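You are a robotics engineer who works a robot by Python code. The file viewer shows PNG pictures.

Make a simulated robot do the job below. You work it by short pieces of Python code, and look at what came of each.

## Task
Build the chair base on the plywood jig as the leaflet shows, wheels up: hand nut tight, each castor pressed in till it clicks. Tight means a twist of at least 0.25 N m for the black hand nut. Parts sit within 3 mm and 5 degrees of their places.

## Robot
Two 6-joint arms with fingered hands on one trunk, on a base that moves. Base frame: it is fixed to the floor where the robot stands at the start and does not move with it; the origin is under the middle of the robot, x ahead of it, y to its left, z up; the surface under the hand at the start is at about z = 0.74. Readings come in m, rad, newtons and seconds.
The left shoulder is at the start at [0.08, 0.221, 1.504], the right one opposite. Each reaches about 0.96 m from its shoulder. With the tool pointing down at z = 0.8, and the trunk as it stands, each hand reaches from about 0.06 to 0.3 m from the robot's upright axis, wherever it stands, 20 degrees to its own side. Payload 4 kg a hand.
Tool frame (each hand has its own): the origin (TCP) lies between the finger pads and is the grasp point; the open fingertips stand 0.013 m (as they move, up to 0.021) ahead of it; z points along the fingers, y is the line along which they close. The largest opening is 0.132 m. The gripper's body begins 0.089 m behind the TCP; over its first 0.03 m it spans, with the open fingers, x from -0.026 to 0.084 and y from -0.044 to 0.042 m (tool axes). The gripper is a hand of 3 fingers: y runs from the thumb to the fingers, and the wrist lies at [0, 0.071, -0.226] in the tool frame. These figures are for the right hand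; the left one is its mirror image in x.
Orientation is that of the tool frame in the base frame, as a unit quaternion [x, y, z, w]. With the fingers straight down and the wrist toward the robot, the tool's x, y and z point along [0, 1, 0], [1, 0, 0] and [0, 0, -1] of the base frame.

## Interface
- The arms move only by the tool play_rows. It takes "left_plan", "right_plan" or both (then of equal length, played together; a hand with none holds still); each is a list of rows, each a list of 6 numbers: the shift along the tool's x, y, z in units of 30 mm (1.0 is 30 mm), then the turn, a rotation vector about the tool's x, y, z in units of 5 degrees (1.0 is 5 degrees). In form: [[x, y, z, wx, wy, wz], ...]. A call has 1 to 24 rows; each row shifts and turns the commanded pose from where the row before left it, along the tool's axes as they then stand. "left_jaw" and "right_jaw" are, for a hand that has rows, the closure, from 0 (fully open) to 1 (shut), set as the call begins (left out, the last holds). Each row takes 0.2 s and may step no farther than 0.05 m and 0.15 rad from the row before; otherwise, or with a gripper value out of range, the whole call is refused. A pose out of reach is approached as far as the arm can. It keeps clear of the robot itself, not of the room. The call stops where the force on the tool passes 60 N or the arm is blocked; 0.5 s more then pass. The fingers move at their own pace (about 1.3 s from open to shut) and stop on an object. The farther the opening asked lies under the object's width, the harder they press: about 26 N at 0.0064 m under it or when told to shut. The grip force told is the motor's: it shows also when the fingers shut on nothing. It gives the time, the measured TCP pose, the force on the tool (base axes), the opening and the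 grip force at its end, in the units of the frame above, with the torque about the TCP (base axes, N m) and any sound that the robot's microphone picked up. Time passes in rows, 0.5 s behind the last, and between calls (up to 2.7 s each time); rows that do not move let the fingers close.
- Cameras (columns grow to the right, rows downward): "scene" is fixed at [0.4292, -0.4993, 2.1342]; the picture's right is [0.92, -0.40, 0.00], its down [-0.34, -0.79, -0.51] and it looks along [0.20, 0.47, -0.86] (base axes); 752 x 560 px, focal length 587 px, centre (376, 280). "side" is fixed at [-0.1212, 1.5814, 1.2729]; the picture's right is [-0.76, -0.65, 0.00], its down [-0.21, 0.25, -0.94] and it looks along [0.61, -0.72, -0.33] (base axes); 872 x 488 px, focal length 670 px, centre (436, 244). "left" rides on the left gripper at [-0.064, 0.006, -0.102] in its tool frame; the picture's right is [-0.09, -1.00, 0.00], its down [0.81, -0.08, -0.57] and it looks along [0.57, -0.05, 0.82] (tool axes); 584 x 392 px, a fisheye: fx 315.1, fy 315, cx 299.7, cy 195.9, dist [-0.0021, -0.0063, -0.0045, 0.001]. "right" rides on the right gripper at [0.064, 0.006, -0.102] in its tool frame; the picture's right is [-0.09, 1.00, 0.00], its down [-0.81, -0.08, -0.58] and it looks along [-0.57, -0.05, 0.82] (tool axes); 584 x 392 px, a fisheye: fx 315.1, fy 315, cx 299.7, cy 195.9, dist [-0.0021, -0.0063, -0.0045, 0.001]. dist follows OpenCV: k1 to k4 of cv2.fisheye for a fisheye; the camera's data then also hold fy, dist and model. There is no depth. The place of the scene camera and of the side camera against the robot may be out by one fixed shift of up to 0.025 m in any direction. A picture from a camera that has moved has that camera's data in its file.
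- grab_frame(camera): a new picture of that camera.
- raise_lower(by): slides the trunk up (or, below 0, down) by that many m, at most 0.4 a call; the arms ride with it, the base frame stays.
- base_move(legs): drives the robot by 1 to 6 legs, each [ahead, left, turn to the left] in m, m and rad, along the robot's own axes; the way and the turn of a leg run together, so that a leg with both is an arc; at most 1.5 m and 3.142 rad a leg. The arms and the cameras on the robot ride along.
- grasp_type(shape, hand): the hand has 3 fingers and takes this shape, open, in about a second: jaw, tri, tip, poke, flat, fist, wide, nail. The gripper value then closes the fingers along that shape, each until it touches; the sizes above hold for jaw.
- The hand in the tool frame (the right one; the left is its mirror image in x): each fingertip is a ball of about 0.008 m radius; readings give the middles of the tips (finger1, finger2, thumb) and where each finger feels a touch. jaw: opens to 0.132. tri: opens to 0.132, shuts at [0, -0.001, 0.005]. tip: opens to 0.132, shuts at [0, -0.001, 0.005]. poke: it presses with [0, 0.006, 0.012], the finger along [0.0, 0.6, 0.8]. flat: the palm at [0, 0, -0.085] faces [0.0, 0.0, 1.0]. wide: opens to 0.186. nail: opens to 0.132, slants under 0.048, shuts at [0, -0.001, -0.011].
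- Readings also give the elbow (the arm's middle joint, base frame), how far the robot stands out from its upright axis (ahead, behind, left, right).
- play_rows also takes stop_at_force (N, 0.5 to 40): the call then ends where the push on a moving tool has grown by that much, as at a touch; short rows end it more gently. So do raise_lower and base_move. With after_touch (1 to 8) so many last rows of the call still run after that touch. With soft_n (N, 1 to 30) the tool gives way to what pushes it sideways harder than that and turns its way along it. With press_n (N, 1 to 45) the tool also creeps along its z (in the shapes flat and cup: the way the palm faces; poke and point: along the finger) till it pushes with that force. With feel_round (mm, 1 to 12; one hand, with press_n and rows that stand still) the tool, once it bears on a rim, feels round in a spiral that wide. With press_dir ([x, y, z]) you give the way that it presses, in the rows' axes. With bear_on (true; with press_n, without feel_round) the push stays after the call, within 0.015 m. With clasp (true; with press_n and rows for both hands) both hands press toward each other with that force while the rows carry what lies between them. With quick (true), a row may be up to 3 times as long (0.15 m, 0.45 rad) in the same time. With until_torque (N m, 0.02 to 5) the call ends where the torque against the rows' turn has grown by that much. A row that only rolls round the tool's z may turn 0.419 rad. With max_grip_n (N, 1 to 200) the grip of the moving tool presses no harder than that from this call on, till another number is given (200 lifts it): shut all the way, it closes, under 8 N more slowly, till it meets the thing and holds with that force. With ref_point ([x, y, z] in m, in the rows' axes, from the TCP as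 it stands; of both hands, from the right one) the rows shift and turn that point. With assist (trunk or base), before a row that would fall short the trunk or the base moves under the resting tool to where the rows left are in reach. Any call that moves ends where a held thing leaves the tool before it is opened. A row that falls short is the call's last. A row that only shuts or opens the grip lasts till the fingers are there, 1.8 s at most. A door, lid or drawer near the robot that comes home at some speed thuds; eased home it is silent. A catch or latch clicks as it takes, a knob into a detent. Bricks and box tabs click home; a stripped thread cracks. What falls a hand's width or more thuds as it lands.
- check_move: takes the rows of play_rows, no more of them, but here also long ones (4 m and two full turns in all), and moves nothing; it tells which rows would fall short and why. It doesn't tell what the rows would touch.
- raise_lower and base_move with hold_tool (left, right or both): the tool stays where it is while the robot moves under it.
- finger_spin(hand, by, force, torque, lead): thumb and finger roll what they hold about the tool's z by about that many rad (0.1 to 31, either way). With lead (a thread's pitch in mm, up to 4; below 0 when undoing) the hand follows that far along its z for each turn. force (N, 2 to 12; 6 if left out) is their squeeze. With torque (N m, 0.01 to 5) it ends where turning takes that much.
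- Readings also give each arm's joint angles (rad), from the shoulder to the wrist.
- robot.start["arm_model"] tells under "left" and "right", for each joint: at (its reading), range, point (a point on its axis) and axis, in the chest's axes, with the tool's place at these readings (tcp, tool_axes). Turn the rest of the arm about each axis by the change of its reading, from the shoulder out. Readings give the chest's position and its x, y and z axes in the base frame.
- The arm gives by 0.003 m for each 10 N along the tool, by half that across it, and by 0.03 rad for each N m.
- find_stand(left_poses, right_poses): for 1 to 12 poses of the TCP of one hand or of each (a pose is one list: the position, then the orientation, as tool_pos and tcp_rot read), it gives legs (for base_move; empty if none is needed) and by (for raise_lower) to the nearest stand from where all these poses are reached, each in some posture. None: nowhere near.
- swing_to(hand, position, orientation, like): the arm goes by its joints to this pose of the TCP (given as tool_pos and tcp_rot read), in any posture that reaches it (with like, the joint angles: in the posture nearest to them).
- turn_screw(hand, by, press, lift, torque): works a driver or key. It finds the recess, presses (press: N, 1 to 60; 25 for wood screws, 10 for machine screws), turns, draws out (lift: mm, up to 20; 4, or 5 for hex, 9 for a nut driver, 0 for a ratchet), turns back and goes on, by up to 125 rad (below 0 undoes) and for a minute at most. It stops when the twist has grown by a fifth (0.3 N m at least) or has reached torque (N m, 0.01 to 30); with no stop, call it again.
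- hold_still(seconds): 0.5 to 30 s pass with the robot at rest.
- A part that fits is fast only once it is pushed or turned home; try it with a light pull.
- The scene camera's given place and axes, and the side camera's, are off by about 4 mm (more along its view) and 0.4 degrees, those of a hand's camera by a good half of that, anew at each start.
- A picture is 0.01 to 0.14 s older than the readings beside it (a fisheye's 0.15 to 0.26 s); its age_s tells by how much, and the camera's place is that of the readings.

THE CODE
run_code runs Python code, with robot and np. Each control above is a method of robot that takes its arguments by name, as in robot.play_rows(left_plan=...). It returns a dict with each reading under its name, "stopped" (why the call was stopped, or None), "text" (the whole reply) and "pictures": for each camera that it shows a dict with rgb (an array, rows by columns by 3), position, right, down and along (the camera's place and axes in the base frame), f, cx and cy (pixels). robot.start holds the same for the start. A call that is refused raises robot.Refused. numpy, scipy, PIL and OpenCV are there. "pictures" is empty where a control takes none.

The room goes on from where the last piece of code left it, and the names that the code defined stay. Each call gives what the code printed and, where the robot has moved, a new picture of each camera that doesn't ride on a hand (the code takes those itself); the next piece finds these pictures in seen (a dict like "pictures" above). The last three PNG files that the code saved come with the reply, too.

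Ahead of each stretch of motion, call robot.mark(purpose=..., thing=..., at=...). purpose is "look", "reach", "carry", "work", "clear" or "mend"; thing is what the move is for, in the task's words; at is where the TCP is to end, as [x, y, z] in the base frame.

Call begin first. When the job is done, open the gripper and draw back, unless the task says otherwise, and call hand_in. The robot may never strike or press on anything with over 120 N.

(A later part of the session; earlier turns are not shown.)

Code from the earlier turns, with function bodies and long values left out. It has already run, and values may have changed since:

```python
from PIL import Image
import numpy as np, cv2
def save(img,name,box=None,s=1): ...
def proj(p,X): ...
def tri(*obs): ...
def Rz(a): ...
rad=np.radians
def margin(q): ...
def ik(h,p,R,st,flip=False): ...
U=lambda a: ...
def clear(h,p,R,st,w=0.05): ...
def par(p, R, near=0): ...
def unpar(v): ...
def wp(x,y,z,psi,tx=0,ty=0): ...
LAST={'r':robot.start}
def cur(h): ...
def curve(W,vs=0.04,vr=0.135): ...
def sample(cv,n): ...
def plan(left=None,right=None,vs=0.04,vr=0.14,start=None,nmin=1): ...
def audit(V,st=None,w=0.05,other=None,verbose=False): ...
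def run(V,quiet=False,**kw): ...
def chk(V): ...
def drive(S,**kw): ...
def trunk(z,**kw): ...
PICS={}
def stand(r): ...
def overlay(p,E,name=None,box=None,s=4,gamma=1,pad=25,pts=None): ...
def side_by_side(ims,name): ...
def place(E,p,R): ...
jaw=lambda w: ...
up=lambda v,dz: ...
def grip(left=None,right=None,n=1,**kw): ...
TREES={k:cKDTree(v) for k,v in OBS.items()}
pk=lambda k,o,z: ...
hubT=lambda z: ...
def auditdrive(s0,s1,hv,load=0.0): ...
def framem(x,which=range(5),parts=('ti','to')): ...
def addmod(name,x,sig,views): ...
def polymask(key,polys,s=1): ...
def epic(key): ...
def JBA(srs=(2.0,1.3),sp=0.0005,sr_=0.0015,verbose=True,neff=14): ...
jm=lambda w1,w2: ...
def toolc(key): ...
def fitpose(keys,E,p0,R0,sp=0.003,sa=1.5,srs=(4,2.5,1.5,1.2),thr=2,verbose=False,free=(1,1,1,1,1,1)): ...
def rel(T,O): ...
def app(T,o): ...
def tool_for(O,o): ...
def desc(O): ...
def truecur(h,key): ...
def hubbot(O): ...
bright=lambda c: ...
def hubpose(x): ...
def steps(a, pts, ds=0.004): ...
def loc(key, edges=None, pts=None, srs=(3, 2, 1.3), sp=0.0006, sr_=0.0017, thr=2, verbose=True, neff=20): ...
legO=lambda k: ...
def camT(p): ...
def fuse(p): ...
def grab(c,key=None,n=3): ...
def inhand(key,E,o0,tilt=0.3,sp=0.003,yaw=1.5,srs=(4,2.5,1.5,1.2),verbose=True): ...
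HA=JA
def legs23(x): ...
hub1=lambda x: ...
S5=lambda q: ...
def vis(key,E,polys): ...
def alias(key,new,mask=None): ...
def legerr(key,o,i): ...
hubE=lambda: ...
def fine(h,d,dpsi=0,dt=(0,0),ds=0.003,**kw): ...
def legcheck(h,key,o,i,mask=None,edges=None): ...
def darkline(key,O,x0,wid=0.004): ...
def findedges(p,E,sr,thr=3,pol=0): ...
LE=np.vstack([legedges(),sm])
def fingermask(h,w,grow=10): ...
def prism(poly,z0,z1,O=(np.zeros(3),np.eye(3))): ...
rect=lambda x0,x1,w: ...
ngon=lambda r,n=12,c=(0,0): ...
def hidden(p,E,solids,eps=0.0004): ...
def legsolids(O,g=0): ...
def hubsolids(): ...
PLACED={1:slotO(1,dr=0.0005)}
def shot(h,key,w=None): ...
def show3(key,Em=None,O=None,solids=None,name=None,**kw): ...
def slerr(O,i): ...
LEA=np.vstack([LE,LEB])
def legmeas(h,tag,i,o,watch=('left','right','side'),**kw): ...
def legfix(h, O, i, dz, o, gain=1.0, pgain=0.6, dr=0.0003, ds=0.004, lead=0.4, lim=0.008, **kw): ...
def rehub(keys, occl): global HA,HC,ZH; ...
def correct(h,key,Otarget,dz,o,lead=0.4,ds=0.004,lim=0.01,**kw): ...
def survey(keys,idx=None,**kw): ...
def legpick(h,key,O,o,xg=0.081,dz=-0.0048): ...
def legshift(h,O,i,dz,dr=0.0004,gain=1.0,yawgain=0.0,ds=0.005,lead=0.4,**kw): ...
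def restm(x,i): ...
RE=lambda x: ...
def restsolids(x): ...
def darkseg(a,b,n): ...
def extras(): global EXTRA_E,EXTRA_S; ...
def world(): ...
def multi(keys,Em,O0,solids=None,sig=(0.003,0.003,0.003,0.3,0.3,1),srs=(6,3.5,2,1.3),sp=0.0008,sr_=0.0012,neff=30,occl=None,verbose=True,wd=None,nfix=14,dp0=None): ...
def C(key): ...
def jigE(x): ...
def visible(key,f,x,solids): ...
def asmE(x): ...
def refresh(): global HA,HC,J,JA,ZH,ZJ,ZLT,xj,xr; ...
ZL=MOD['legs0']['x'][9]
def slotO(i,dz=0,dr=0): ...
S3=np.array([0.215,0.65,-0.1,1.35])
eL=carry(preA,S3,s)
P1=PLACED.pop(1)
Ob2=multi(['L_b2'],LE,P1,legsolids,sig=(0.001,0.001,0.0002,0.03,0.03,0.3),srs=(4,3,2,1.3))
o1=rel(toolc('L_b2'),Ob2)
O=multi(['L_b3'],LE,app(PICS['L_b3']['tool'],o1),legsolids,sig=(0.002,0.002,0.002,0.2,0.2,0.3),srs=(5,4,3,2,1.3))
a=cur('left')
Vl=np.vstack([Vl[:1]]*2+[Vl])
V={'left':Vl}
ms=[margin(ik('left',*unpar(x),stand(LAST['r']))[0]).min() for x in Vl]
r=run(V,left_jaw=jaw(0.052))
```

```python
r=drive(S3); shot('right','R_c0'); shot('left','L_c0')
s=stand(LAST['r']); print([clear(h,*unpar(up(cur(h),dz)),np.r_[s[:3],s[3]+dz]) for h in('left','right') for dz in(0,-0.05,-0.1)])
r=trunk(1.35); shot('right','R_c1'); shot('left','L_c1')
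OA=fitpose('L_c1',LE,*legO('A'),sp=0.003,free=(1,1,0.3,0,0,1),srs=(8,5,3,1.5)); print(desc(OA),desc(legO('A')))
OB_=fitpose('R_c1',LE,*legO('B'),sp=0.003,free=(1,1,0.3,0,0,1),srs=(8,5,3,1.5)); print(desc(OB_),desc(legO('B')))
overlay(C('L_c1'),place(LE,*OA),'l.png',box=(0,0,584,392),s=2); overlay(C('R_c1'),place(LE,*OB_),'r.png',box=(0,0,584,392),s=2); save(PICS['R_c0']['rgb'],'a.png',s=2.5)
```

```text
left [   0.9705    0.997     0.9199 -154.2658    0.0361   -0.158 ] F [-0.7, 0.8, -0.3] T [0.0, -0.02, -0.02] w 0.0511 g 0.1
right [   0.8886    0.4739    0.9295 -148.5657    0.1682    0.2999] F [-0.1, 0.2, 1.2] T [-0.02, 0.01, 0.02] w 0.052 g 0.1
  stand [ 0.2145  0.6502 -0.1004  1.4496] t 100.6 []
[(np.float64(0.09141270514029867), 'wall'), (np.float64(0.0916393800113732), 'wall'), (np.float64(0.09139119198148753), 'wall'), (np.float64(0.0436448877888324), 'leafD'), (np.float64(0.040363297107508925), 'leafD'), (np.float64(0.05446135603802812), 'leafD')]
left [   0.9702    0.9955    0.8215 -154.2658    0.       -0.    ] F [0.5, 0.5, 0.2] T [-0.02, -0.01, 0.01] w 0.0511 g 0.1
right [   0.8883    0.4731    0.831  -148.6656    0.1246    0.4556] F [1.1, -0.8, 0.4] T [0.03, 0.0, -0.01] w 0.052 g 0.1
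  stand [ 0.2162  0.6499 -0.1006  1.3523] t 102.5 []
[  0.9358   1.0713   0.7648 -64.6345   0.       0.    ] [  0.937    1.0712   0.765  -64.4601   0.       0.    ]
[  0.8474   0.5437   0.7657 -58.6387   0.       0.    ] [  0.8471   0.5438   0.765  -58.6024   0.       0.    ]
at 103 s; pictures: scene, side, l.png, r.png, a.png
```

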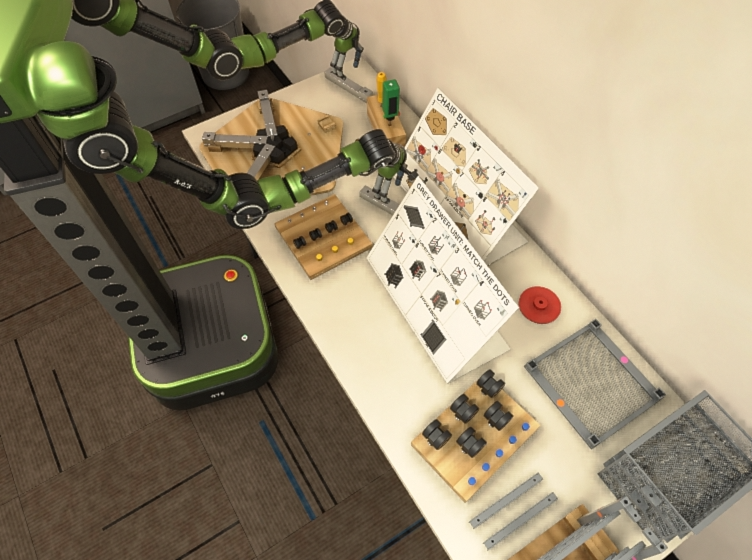

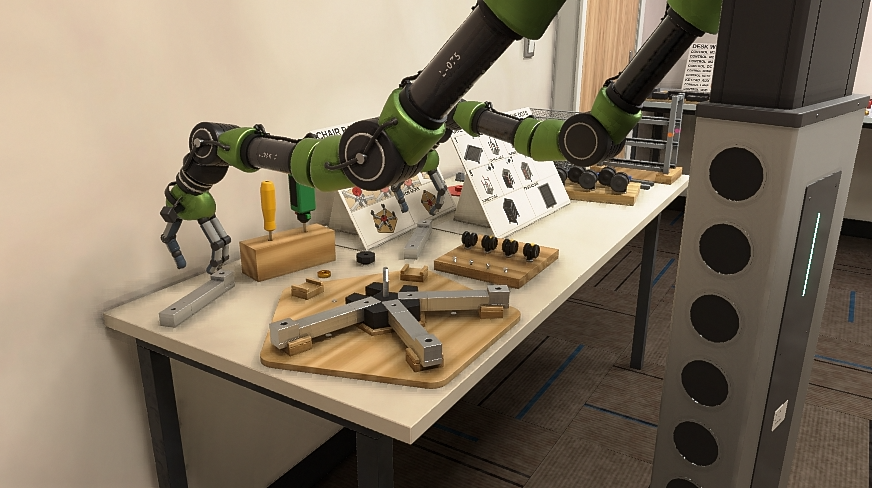

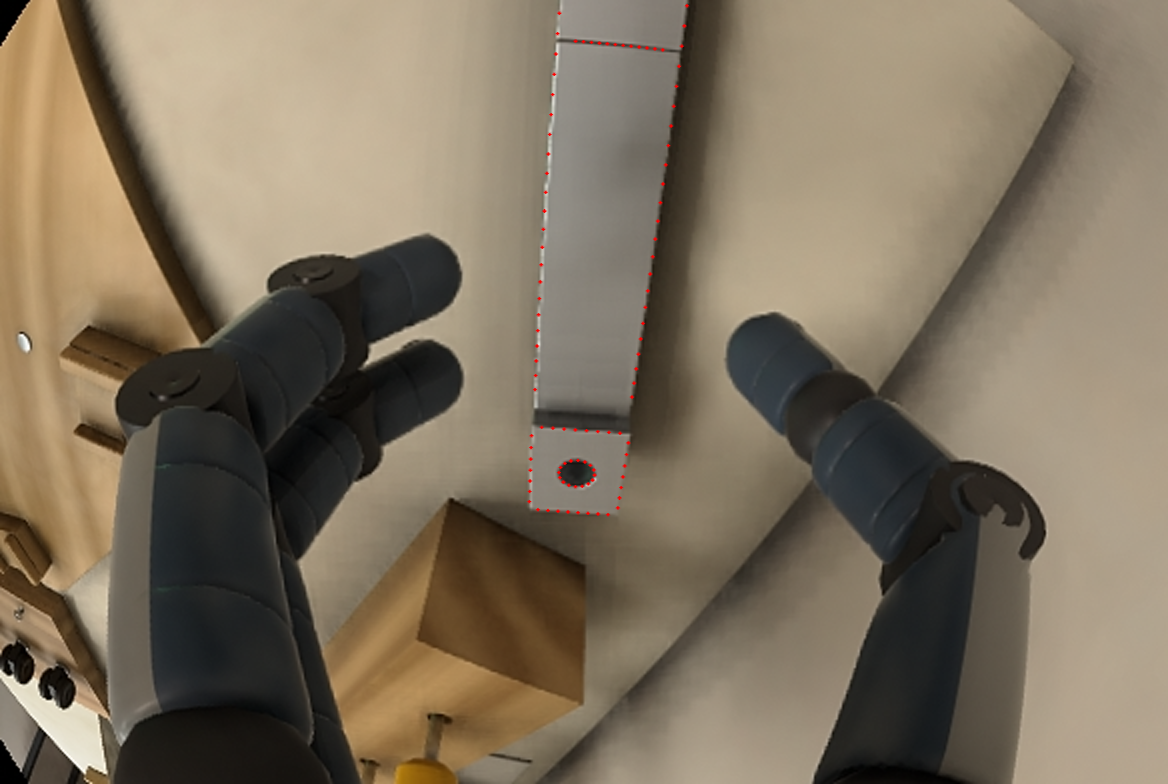

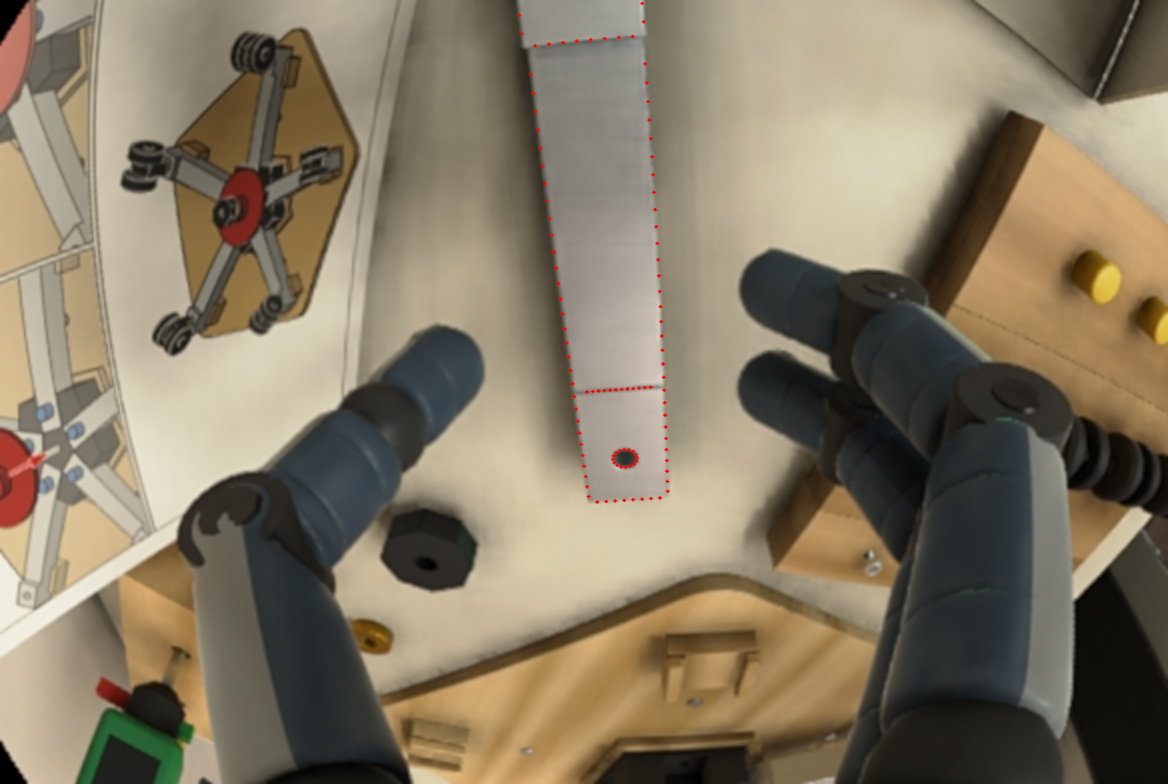

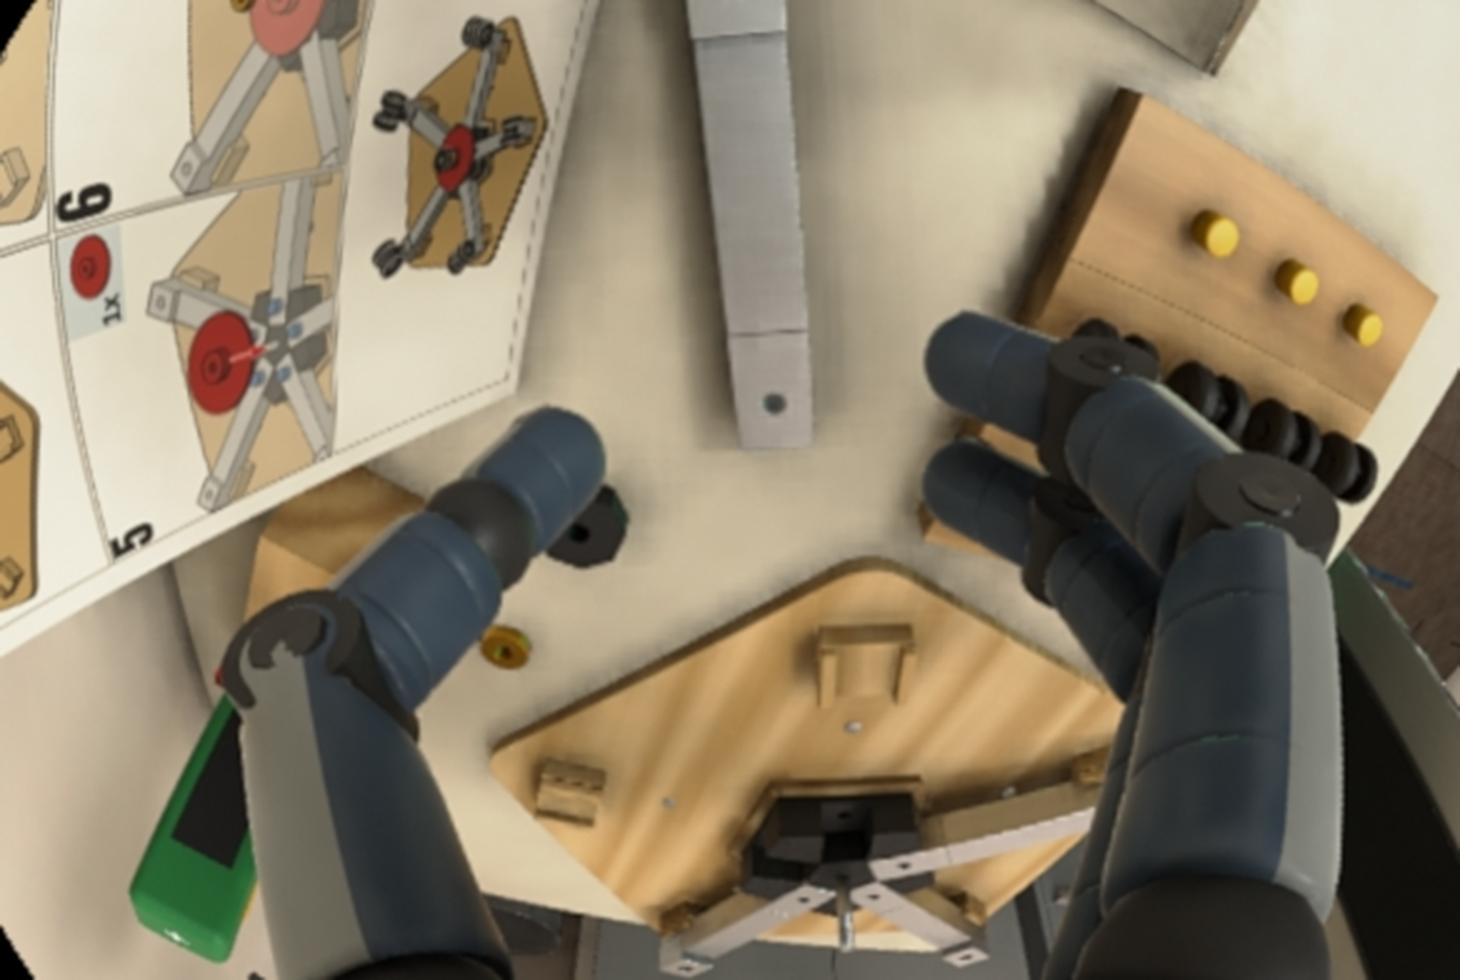

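```python
Va,ga=legpick('left','L_c1',OA,-90); Vb,gb=legpick('right','R_c1',OB_,-90)
V=plan(left=[up(ga,0.03),ga],right=[up(gb,0.035),gb],start={'left':truecur('left','L_c1'),'right':truecur('right','R_c1')},vs=0.015); audit(V)
r=run(V); print(ga,gb); shot('right','R_c2'); shot('left','L_c2')
r=grip(1,1); shot('right','R_c3'); shot('left','L_c3')
ol=inhand('L_c3',LE,rel(toolc('L_c3'),OA),tilt=0.15,srs=(7,4,2,1.3)); orr=inhand('R_c3',LE,rel(toolc('R_c3'),OB_),tilt=0.15,srs=(7,4,2,1.3))
TL=tri((C('S0'),380+345/6,70+105/6),(C('D0'),300+68/7,100+215/7))[0]; TR=tri((C('S0'),380+951/6,70+708/6),(C('D0'),300+775/7,100+68/7))[0]; BL=tri((C('S0'),380+63/6,70+622/6),(C('D0'),300+468/7,100+1050/7))[0]
def leafimg(key,u0=0,u1=1,v0=0,v1=1,res=0.0003):
    a=np.arange(u0,u1,res/0.42); b=np.arange(v0,v1,res/0.3); X=TL+a[None,:,None]*(TR-TL)+b[:,None,None]*(BL-TL)
    p=C(key); uv=proj(p,X).astype(np.float32)-0.5; return cv2.remap(p['rgb'],uv[...,0],uv[...,1],cv2.INTER_CUBIC)
side_by_side([leafimg('R_c1',0.05,0.45,0.62,1,0.0002),leafimg('R_c2',0.05,0.45,0.62,1,0.0002)],'a.png')
Image.fromarray(leafimg('S0')).save('b.png')
```

```text
left: 7 rows, joint margin 0.20 (row 0, joint 5), max step 0.05, clear 0.090 holder (row 7), end q [ 0.28  0.68  0.72 -0.25 -0.74 -2.75]
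right: 7 rows, joint margin 0.43 (row 0, joint 5), max step 0.04, clear 0.033 leafC (row 7), end q [-0.13  0.5   1.03  0.4  -0.95  2.48]
   arm gap 0.318 (row 0)
left [   0.9724    0.997     0.7598 -154.4238   -0.1581   -0.0359] F [0.5, 0.1, 0.6] T [0.01, 0.01, 0.02] w 0.0511 g 0.0
right [   0.891     0.4749    0.7605 -148.8216   -0.0563   -0.0998] F [0.0, 0.7, 0.1] T [-0.04, -0.05, -0.01] w 0.052 g 0.0
  stand [ 0.2167  0.65   -0.1006  1.3522] t 104.4 ["left joints allow a turn about the tool's z of: [0.175, -0.524]", "right joints allow a turn about the tool's z of: [0.349, -1.047]"]
[   0.9705    0.9981    0.76   -154.6345    0.        0.    ] [   0.8896    0.4745    0.7609 -148.6387    0.        0.    ]
left [   0.9717    0.9975    0.7594 -154.4238   -0.1581   -0.0359] F [0.1, -0.1, 0.8] T [-0.02, 0.02, 0.0] w 0.0259 g 25.8
right [   0.8899    0.4753    0.7595 -148.8216   -0.2124   -0.1434] F [0.4, -0.4, -0.1] T [0.0, 0.02, -0.05] w 0.0279 g 25.5
  stand [ 0.2167  0.6486 -0.1006  1.3506] t 106.6 ["left joints allow a turn about the tool's z of: [0.175, -0.524]", "right joints allow a turn about the tool's z of: [0.349, -1.047]", 'left_touch: [[-0.0107, 0.017, 0.0043], [0.0117, 0.0173, 0.0055], [-0.0005, -0.012, 0.0026]]', 'right_touch: [[0.0123, 0.0174, 0.0048], [-0.0119, 0.0171, 0.0038], [-0.0001, -0.0124, 0.0027]]']
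  tips [[-0.0123, 0.0226, 0.0051], [0.0122, 0.0228, 0.0057], [-0.0003, -0.0193, 0.0029]]
  tips [[0.0117, 0.023, 0.0055], [-0.012, 0.0225, 0.0052], [0.0001, -0.0187, 0.0031]]
in hand L_c3 [-82.6   1.2  -6.8] [ 0.14 -0.06 -0.21] world [  0.9346   1.0712   0.7659 -64.8466  -0.1545  -0.0093]
in hand R_c3 [-80.8   2.4  -6.4] [0.11 0.11 0.17] world [  0.8469   0.5427   0.7665 -58.4641  -0.0343  -0.1456]
at 107 s; pictures: scene, side, a.png, b.png
```

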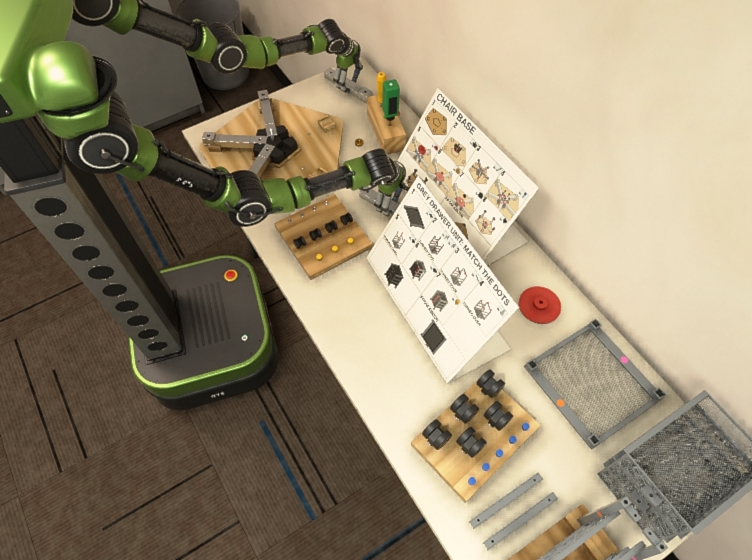

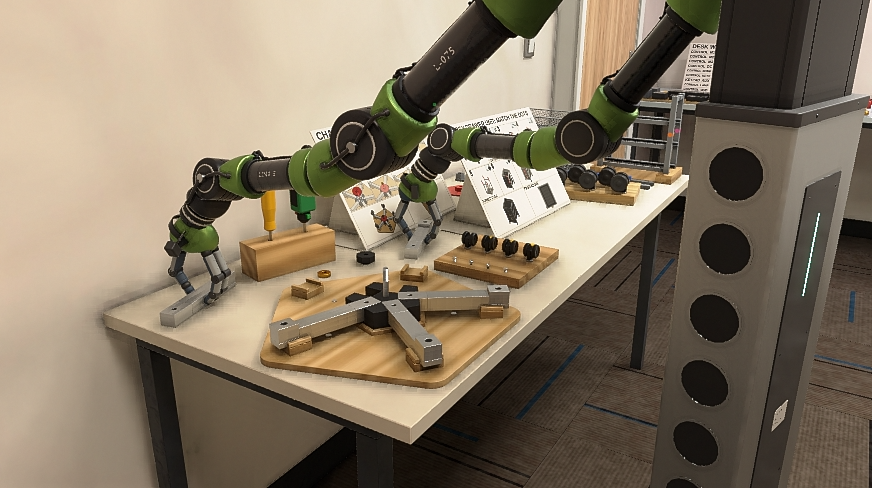

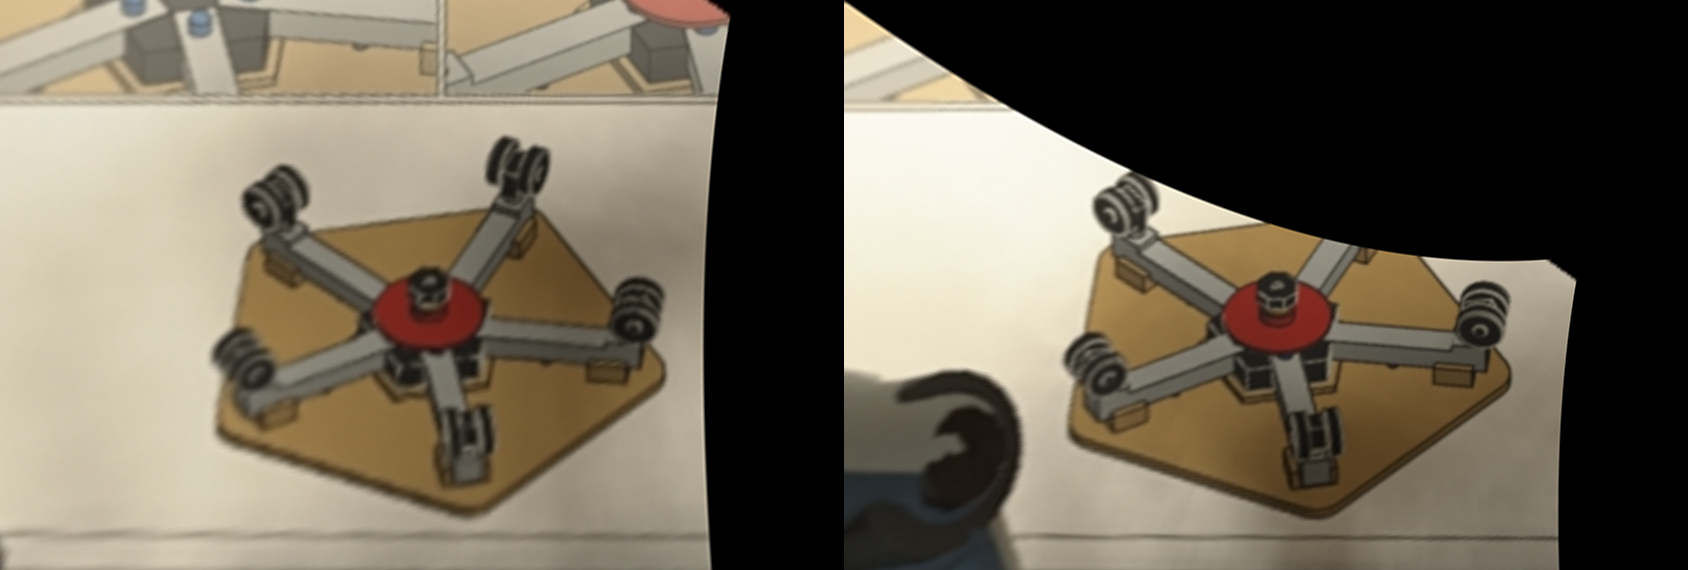

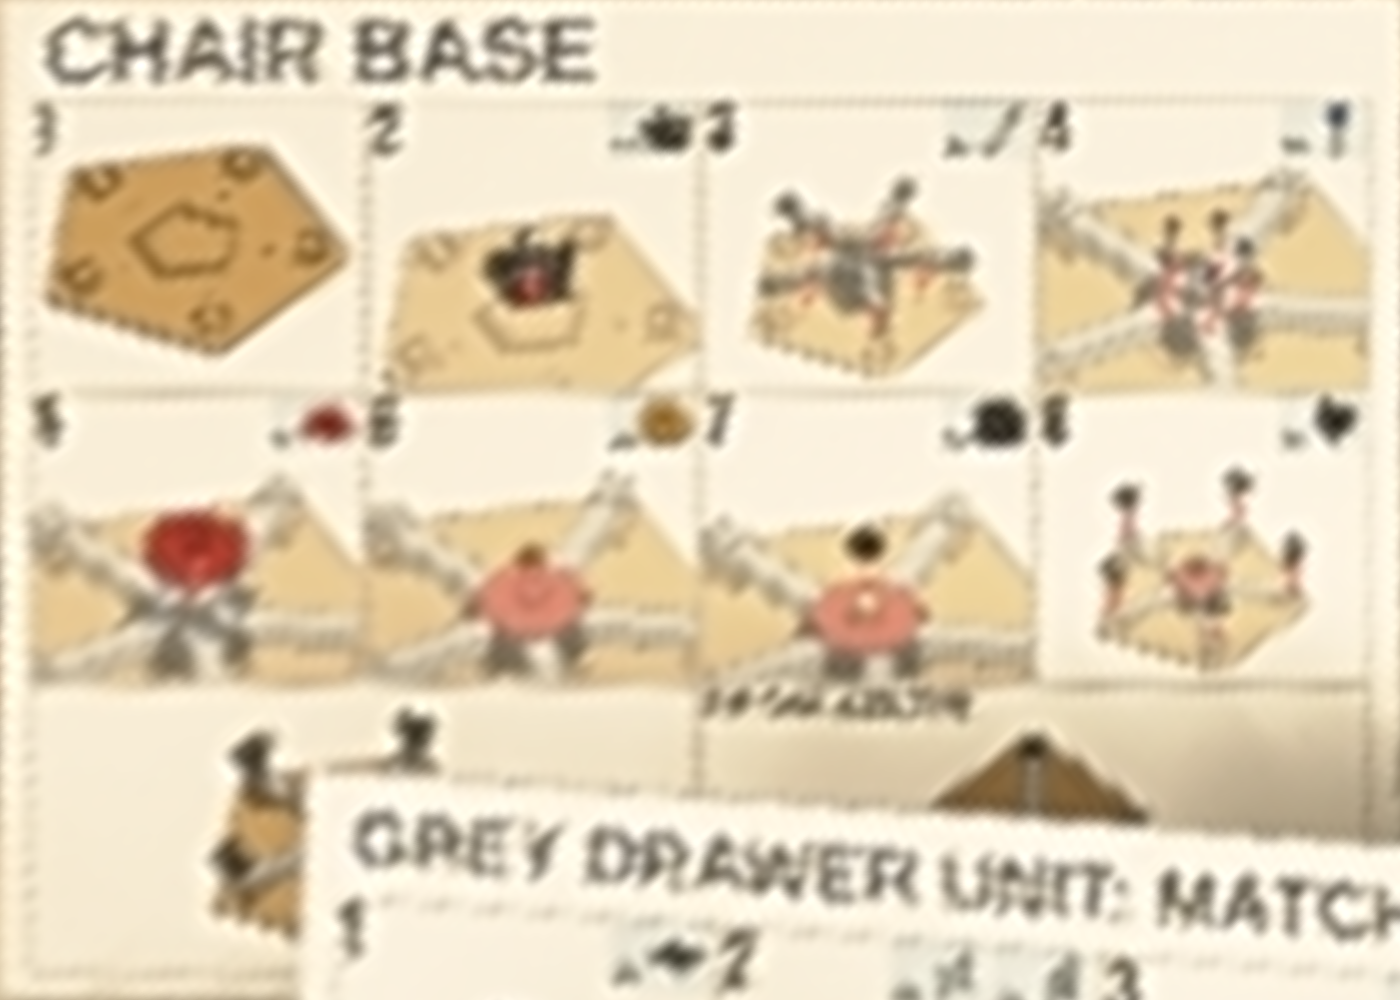

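```python
tR=par(*tool_for(slotO(0,dr=0.0005),orr),near=-81); a=cur('right'); aL=cur('left'); print(tR)
Vr=plan(right=[up(a,0.05),wp(0.86,0.53,0.845,-142),wp(0.80,0.72,0.86,-103),up(tR,0.068)+[0.012,-0.022,0,-4,0,0],up(tR,0.048)+[0.001,0,0,0,0,0],up(tR,0.034)],vs=0.036)['right']
Vl=sample(curve([aL,up(aL,0.05),wp(0.90,1.02,0.855,-154)]),10); Vl=np.vstack([Vl]+[Vl[-1:]]*(len(Vr)-len(Vl)))
V={'left':Vl,'right':Vr}; audit(V,w=0.03)
def loadclear(v,o,pts):
    d=[min((t.query(np.array(pts)@O[1].T+O[0])[0].min(),k) for k,t in TREES.items()) for O in (app(unpar(x),o) for x in v)]; print('load clear',min(d))
LP=[[x,y,z] for x in np.linspace(-0.021,0.175,9) for y in(-0.015,0.015) for z in(-0.024,0.008)]
loadclear(Vr,orr,LP); loadclear(Vl,ol,LP)
robot.mark(purpose='carry',thing='fourth leg',at=tR[:3].tolist())
r=run(V); print(up(tR,0.034))
shot('right','R_c4'); orr=inhand('R_c4',LE,orr,tilt=0.3,srs=(8,4,2,1.3))
k,O,orr=legmeas('right','c4',0,orr,watch=('right','side'),srs=(6,4,3,2,1.3)); print(orr[0])
show3('R_c4',LEA,O,legsolids,'r.png',box=(100,100,500,392),s=3.6,gamma=0.7)
```

```text
[  0.7744   0.8453   0.7846 -81.3998   0.165   -0.3791]
left: 16 rows, joint margin 0.08 (row 10, joint 5), max step 0.10, clear 0.089 holder (row 0), end q [ 0.34  0.44  1.41 -0.15 -1.17 -2.92]
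right: 16 rows, joint margin 0.41 (row 4, joint 5), max step 0.13, clear 0.041 leafC (row 0), end q [-0.71  0.74  0.8   0.64 -1.26  1.91]
   arm gap 0.068 (row 15)
load clear (np.float64(0.023958505680120982), 'leafC')
load clear (np.float64(0.03914965575229396), 'holder')
left [   0.899     1.0209    0.855  -154.4238    0.0359   -0.1581] F [0.0, -0.1, -2.7] T [0.01, 0.0, 0.01] w 0.0259 g 26.0
right [  0.7736   0.8438   0.8182 -81.1674   0.3781  -0.4305] F [0.5, -0.1, -1.4] T [0.02, -0.01, -0.03] w 0.0278 g 26.8
  stand [ 0.2165  0.6515 -0.1006  1.3522] t 110.4 ["left joints allow a turn about the tool's z of: [0.0, -2.094]", "right joints allow a turn about the tool's z of: [0.873, -0.349]", 'left_touch: [[-0.0116, 0.017, 0.005], [0.0123, 0.017, 0.0055], [-0.0008, -0.013, 0.0028]]', 'right_touch: [[0.0119, 0.0167, 0.0047], [-0.0126, 0.0167, 0.0052], [0.0006, -0.0127, 0.0029]]']
[  0.7744   0.8453   0.8186 -81.3998   0.165   -0.3791]
in hand R_c4 [-80.9   2.   -6. ] [ 0.27 -0.16 -0.23] world [ 0.6939  0.8299  0.8246  8.8751 -0.2316 -0.1914]
multi [ 0.6933  0.8298  0.8242  8.8366 -0.1298 -0.4053] sd [0.18 0.13 0.15] {'R_c4': [-0.5, -0.2, -0.4], 'D_c4': [-0.2, -0.2, -0.1]} [('R_c4', 0, 551, 0.34), ('R_c4', 1, 94, 0.22), ('D_c4', 0, 871, 0.21), ('D_c4', 1, 159, 0.22)]
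leg vs slot: radial -1.2 lateral -0.9 up 33.3 | far end lateral -1.1 up 33.8 | roll 0.4
[-0.0809  0.002  -0.006 ]
at 110 s; pictures: scene, side, r.png
```

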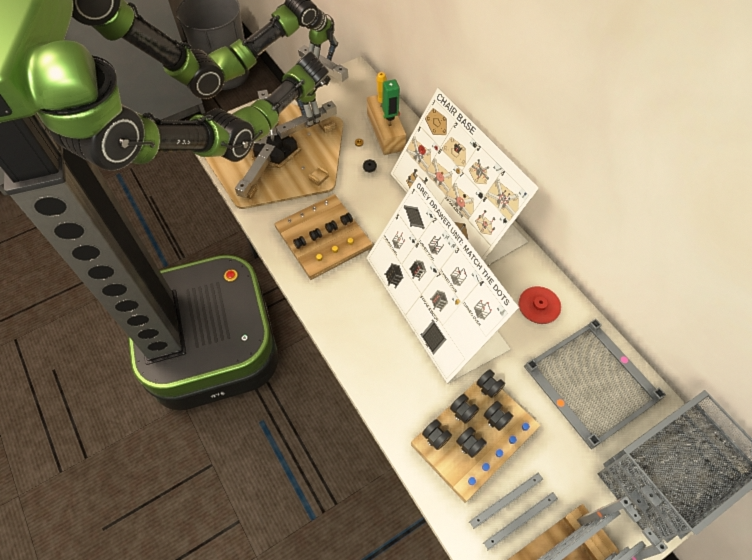

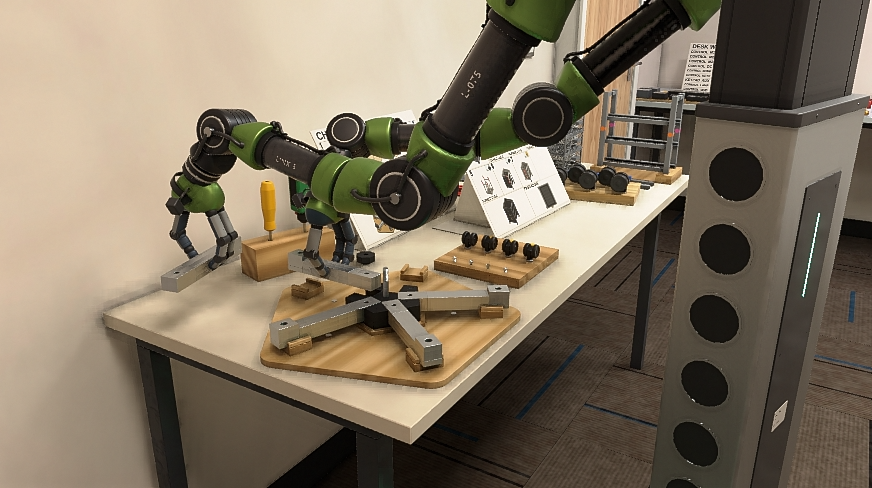

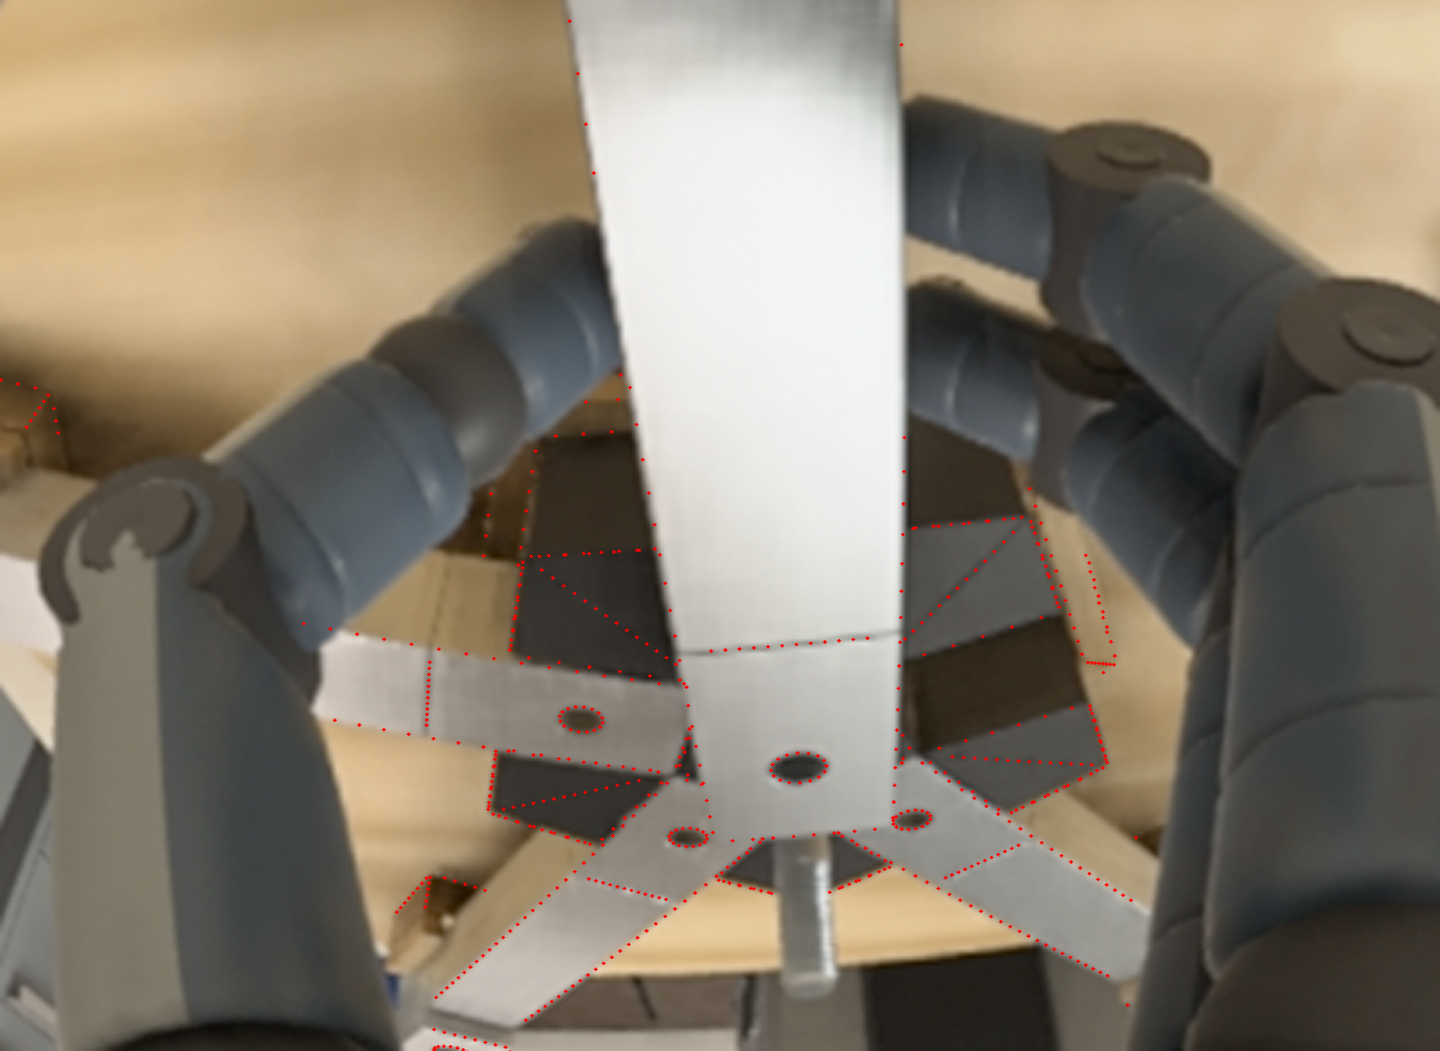

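```python
r=legshift('right',O,0,0.0255,dr=0.0004)
k,O,orr=legmeas('right','c5',0,orr,watch=('right','side'),srs=(6,4,3,2,1.3))
```

```text
shift [ 1.3  1.1 -7.8] 0.0
right [  0.7734   0.845    0.8101 -81.2817   0.2634  -0.4397] F [-0.4, -0.7, -1.8] T [-0.05, -0.01, 0.01] w 0.0268 g 25.8
  stand [ 0.2166  0.6516 -0.1006  1.3522] t 111.9 ["right joints allow a turn about the tool's z of: [0.873, -0.349]", 'right_touch: [[0.0126, 0.0155, 0.006], [-0.0112, 0.0168, 0.0041], [0.0003, -0.0139, 0.0035]]']
multi [ 0.6952  0.8311  0.815   8.7663 -0.1166 -0.5906] sd [0.18 0.12 0.14] {'R_c5': [1.5, -0.4, -0.6], 'D_c5': [-0.1, -0.1, -0.2]} [('R_c5', 0, 578, 0.29), ('R_c5', 1, 94, 0.19), ('D_c5', 0, 870, 0.2), ('D_c5', 1, 167, 0.22)]
leg vs slot: radial 0.9 lateral 0.0 up 24.1 | far end lateral -0.3 up 24.6 | roll 0.6
at 112 s; pictures: scene, side
```

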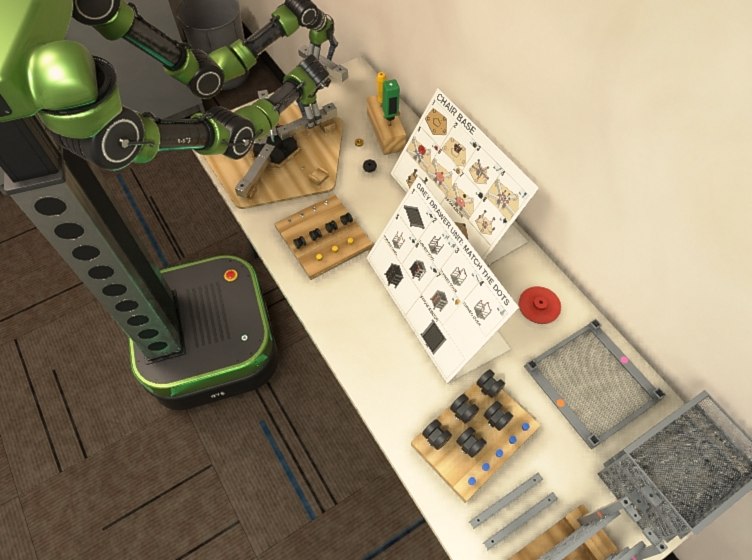

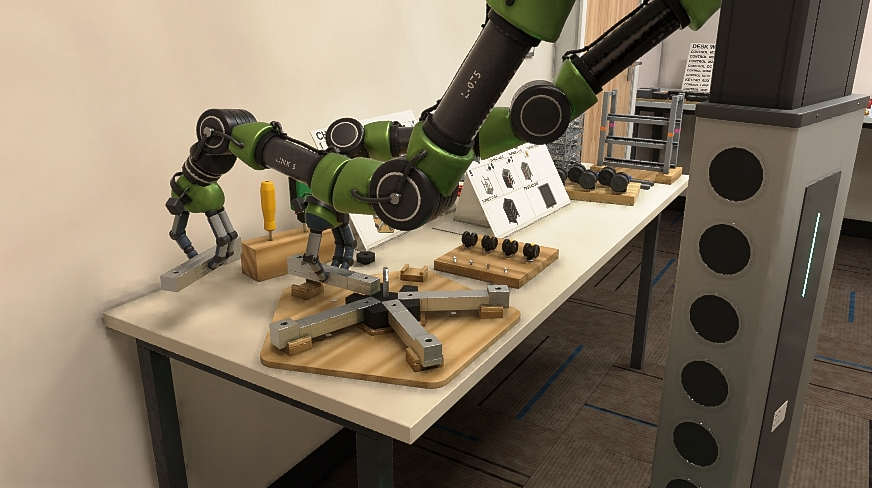

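```python
import inspect
print(cur('right'),cur('left'))
print(LAST['r']['text'])
```

```text
save (img, name, box=None, s=1)
stack (c, n=8)
least_squares (fun, x0, jac='2-point', bounds=(-inf, inf), method='trf', ftol=1e-08, xtol=1e-08, gtol=1e-08, x_scale=None, loss='linear', f_scale=1.0, diff_step=None, tr_solver=None, tr_options=None, jac_sparsity=None, max_nfev=None, verbose=0, args=(), kwargs=None, callback=None, workers=None)
ray (p, u, v)
proj (p, X)
onz (p, u, v, z)
tri (*obs)
cp (box, s, u, v)
sb (u, v)
sc (u, v)
da (u, v)
db (u, v)
dc (u, v)
l2 (u, v)
r2 (u, v)
ortho (p, xr, yr, z, res, grid=None, name=None, pts=None)
Rz (a)
Ry (a)
Rx (a)
Rdown (psi, tilt=0, tdir=0)
ik (h, p, R, st, flip=False)
margin (q)
pose (h, r)
stand (r)
mg (h, p, R, st)
U (a)
table_for (st)
opm (h, kind, k, o, st, br=None)
legclear (st)
search (G, zs=array([1.25, 1.3 , 1.35, 1.4 , 1.45, 1.5 , 1.55]), n=4, ys=array([0.3 , 0.35, 0.4 , 0.45, 0.5 , 0.55, 0.6 , 0.65, 0.7 , 0.75, 0.8 , 0.85, 0.9 ]))
quadpts (a, b, c, d, s=0.01)
boxpts (c, ang, lx, ly, z0, z1)
leaf (TL, TR)
spheres (h, p, R, st, w=0.05)
clear (h, p, R, st, w=0.05)
armgap (a, b)
par (p, R, near=0)
unpar (v)
wp (x, y, z, psi, tx=0, ty=0)
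cur (h)
BRS (h, j)
curve (W, vs=0.04, vr=0.135)
profile (n)
sample (cv, n)
torows (V)
plan (left=None, right=None, vs=0.04, vr=0.14, start=None, nmin=1)
audit (V, st=None, w=0.05, other=None, verbose=False)
carry (v, s0, s1)
show (r, hs=('left', 'right'))
run (V, quiet=False, **kw)
chk (V)
drive (S, **kw)
trunk (z, **kw)
grab (c, key=None, n=3)
gray (p)
blob (p, u, v, r, sign=-1, chan=None, it=3)
sheet (items, name, half=14, s=5, cols=10)
seed (key, k, u, v, r, refine=True, **kw)
off (key, k, dx, dy)
blue (c)
corr (p, cal=None, dp=None)
C (key)
BA (extra=None, sp=0.0005, sr=0.0015, verbose=True)
mc (input, coordinates, output=None, order=3, mode='constant', cval=0.0, prefilter=True)
seg (a, b, n=10, t0=0.1, t1=0.9)
circ (c, r, n=24, a0=0, a1=360, R=array([[1., 0., 0.],
       [0., 1., 0.],
       [0., 0., 1.]]))
findedges (p, E, sr, thr=3, pol=0)
fit (views, x0, sig, srs=(4, 2.5, 1.5, 1.2), thr=3, verbose=True, fs=0.35)
overlay (p, E, name=None, box=None, s=4, gamma=1, pad=25, pts=None)
side_by_side (ims, name)
rpic (key, g=0.6)
hubm (x, holes=True)
legedges (g=None, parts='all')
place (E, p, R)
legx (x, i)
allm (x)
jaw (w)
up (v, dz)
grip (left=None, right=None, n=1, **kw)
T2 (a, b)
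posem (h, v, st, br)
searchP (G, es=(0.22, 0.26, 0.3, 0.34, 0.38), ys=array([0.3 , 0.35, 0.4 , 0.45, 0.5 , 0.55, 0.6 , 0.65, 0.7 , 0.75, 0.8 , 0.85, 0.9 ]), hds=(-0.4, -0.2, 0, 0.155, 0.35, 0.55), zs=array([1.25, 1.3 , 1.35, 1.4 , 1.45, 1.5 , 1.55]), n=5)
pk (k, o, z)
sl (a, o, z, r=0.123)
hubT (z)
arcstands (s0, s1, n=12)
auditdrive (s0, s1, hv, load=0.0)
framem (x, which=range(0, 5), parts=('ti', 'to'))
addmod (name, x, sig, views)
polymask (key, polys, s=1)
epic (key)
JBA (srs=(2.0, 1.3), sp=0.0005, sr_=0.0015, verbose=True, neff=14)
jm (w1, w2)
toolc (key)
fitpose (keys, E, p0, R0, sp=0.003, sa=1.5, srs=(4, 2.5, 1.5, 1.2), thr=2, verbose=False, free=(1, 1, 1, 1, 1, 1))
rel (T, O)
app (T, o)
tool_for (O, o)
desc (O)
truecur (h, key)
hubbot (O)
bright (c)
hubpose (x)
steps (a, pts, ds=0.004)
loc (key, edges=None, pts=None, srs=(3, 2, 1.3), sp=0.0006, sr_=0.0017, thr=2, verbose=True, neff=20)
legO (k)
slotO (i, dz=0, dr=0)
camT (p)
fuse (p)
inhand (key, E, o0, tilt=0.3, sp=0.003, yaw=1.5, srs=(4, 2.5, 1.5, 1.2), verbose=True)
legs23 (x)
hub1 (x)
S5 (q)
vis (key, E, polys)
refresh ()
alias (key, new, mask=None)
legerr (key, o, i)
hubE ()
legcheck (h, key, o, i, mask=None, edges=None)
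darkline (key, O, x0, wid=0.004)
fingermask (h, w, grow=10)
prism (poly, z0, z1, O=(array([0., 0., 0.]), array([[1., 0., 0.],
       [0., 1., 0.],
       [0., 0., 1.]])))
rect (x0, x1, w)
ngon (r, n=12, c=(0, 0))
hidden (p, E, solids, eps=0.0004)
legsolids (O, g=0)
hubsolids ()
world ()
shot (h, key, w=None)
multi (keys, Em, O0, solids=None, sig=(0.003, 0.003, 0.003, 0.3, 0.3, 1), srs=(6, 3.5, 2, 1.3), sp=0.0008, sr_=0.0012, neff=30, occl=None, verbose=True, wd=None, nfix=14, dp0=None)
show3 (key, Em=None, O=None, solids=None, name=None, **kw)
slerr (O, i)
correct (h, key, Otarget, dz, o, lead=0.4, ds=0.004, lim=0.01, **kw)
legmeas (h, tag, i, o, watch=('left', 'right', 'side'), **kw)
legfix (h, O, i, dz, o, gain=1.0, pgain=0.6, dr=0.0003, ds=0.004, lead=0.4, lim=0.008, **kw)
rehub (keys, occl)
survey (keys, idx=None, **kw)
legpick (h, key, O, o, xg=0.081, dz=-0.0048)
legshift (h, O, i, dz, dr=0.0004, gain=1.0, yawgain=0.0, ds=0.005, lead=0.4, **kw)
restm (x, i)
RE (x)
restsolids (x)
darkseg (a, b, n)
extras ()
jigE (x)
visible (key, f, x, solids)
asmE (x)
f (x, Oh=(array([0.6216, 0.7922, 0.8195]), array([[-0.7087,  0.7051,  0.0248],
       [-0.7054, -0.7087, -0.0105],
       [ 0.0101, -0.0249,  0.9996]])))
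leafimg (key, u0=0, u1=1, v0=0, v1=1, res=0.0003)
loadclear (v, o, pts)
[  0.7734   0.845    0.8101 -81.2817   0.2634  -0.4397] [   0.899     1.021     0.855  -154.4238    0.0359   -0.1581]
clock: 111.9
left_tool_pos: [0.899, 1.021, 0.855]
left_tcp_rot: [0.846, -0.533, 0.001, 0.001]
left_force: [-0.1, -0.2, -2.4]
left_torque: [-0.01, -0.02, 0.01]
left_gripper_width: 0.0259
left_grip_force: 25.8
left_shape: jaw
left_fingertips: [[-0.0123, 0.0226, 0.0051], [0.0122, 0.0228, 0.0057], [-0.0003, -0.0193, 0.0029]]
left_touch: [[-0.0106, 0.015, 0.0049], [0.0119, 0.0177, 0.0052], [0.0, -0.0134, 0.0035]]
left_joint angles: [0.347, 0.428, 0.0, 1.417, -0.141, -1.159, -2.932]
left_elbow: [0.4998, 0.9072, 1.0269]
right_tool_pos: [0.7734, 0.845, 0.8101]
right_tcp_rot: [0.997, 0.076, 0.002, 0.004]
right_force: [-0.4, -0.7, -1.8]
right_torque: [-0.05, -0.01, 0.01]
right_gripper_width: 0.0268
right_grip_force: 25.8
right_shape: jaw
right_fingertips: [[0.0118, 0.0215, 0.0043], [-0.0123, 0.021, 0.0035], [0.0001, -0.0187, 0.0031]]
right_touch: [[0.0126, 0.0155, 0.006], [-0.0112, 0.0168, 0.0041], [0.0003, -0.0139, 0.0035]]
right_joint angles: [-0.712, 0.74, 0.0, 0.759, 0.649, -1.223, 1.887]
right_elbow: [0.5036, 0.5808, 1.1001]
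right joints allow a turn about the tool's z of: [0.873, -0.349]
trunk travel left (down, up): [-0.603, 0.237]
robot x, y, heading: [0.2167, 0.6472, -0.101]
stands out: [0.702, 0.29, 0.517, 0.319]
chest position: [0.2206, 0.6512, 1.3522]
chest axes: [[0.9949, -0.1004, -0.0034], [0.1004, 0.9949, -0.0019], [0.0036, 0.0016, 1.0]]
at 112 s; pictures: none, as the robot has not moved
```

```python
slerr(O,0)
a=cur('right'); d=-0.0006*U(HA)
robot.mark(purpose='carry',thing='leg',at=[float(a[0]+d[0]),float(a[1]+d[1]),float(a[2]-0.026)])
r=fine('right',[d[0],d[1],-0.028],ds=0.004,stop_at_force=4)
k,O,orr2=legmeas('right','c6',0,orr,watch=('right','side'),srs=(6,4,3,2,1.3))
print(orr[0],orr2[0])
show3(k,LEA,O,legsolids,name='a.png')
```

```text
leg vs slot: radial 0.9 lateral 0.0 up 24.1 | far end lateral -0.3 up 24.6 | roll 0.6
STOPPED: stopped in row 8 (right hand): the force on the tool changed by as much as was asked; the commanded pose now lies on the row's line, as far along as the tool got
right [  0.7745   0.8468   0.7874 -81.2817   0.3864  -0.5452] F [0.1, -2.1, -1.8] T [-0.05, 0.02, 0.03] w 0.0269 g 25.9
  stand [ 0.2168  0.6513 -0.1006  1.3521] t 114.1 ["right joints allow a turn about the tool's z of: [0.873, -0.175]", "stopped in row 8 (right hand): the force on the tool changed by as much as was asked; the commanded pose now lies on the row's line, as far along as the tool got", 'right_touch: [[0.0113, 0.016, 0.0051], [-0.0113, 0.0159, 0.0043], [-0.0002, -0.0138, 0.0028]]']
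multi [ 0.6937  0.831   0.7921  8.9301 -0.2831 -0.5117] sd [0.16 0.11 0.13] {'R_c6': [-0.8, -1.5, -1.7], 'D_c6': [-0.2, -0.1, -0.4]} [('R_c6', 0, 590, 0.37), ('R_c6', 1, 95, 0.22), ('D_c6', 0, 881, 0.2), ('D_c6', 1, 142, 0.23)]
leg vs slot: radial -0.6 lateral 0.2 up 1.2 | far end lateral 0.3 up 2.2 | roll 0.5
[-0.0808  0.0014 -0.0059] [-0.0809  0.0015 -0.0057]
at 114 s; pictures: scene, side
```

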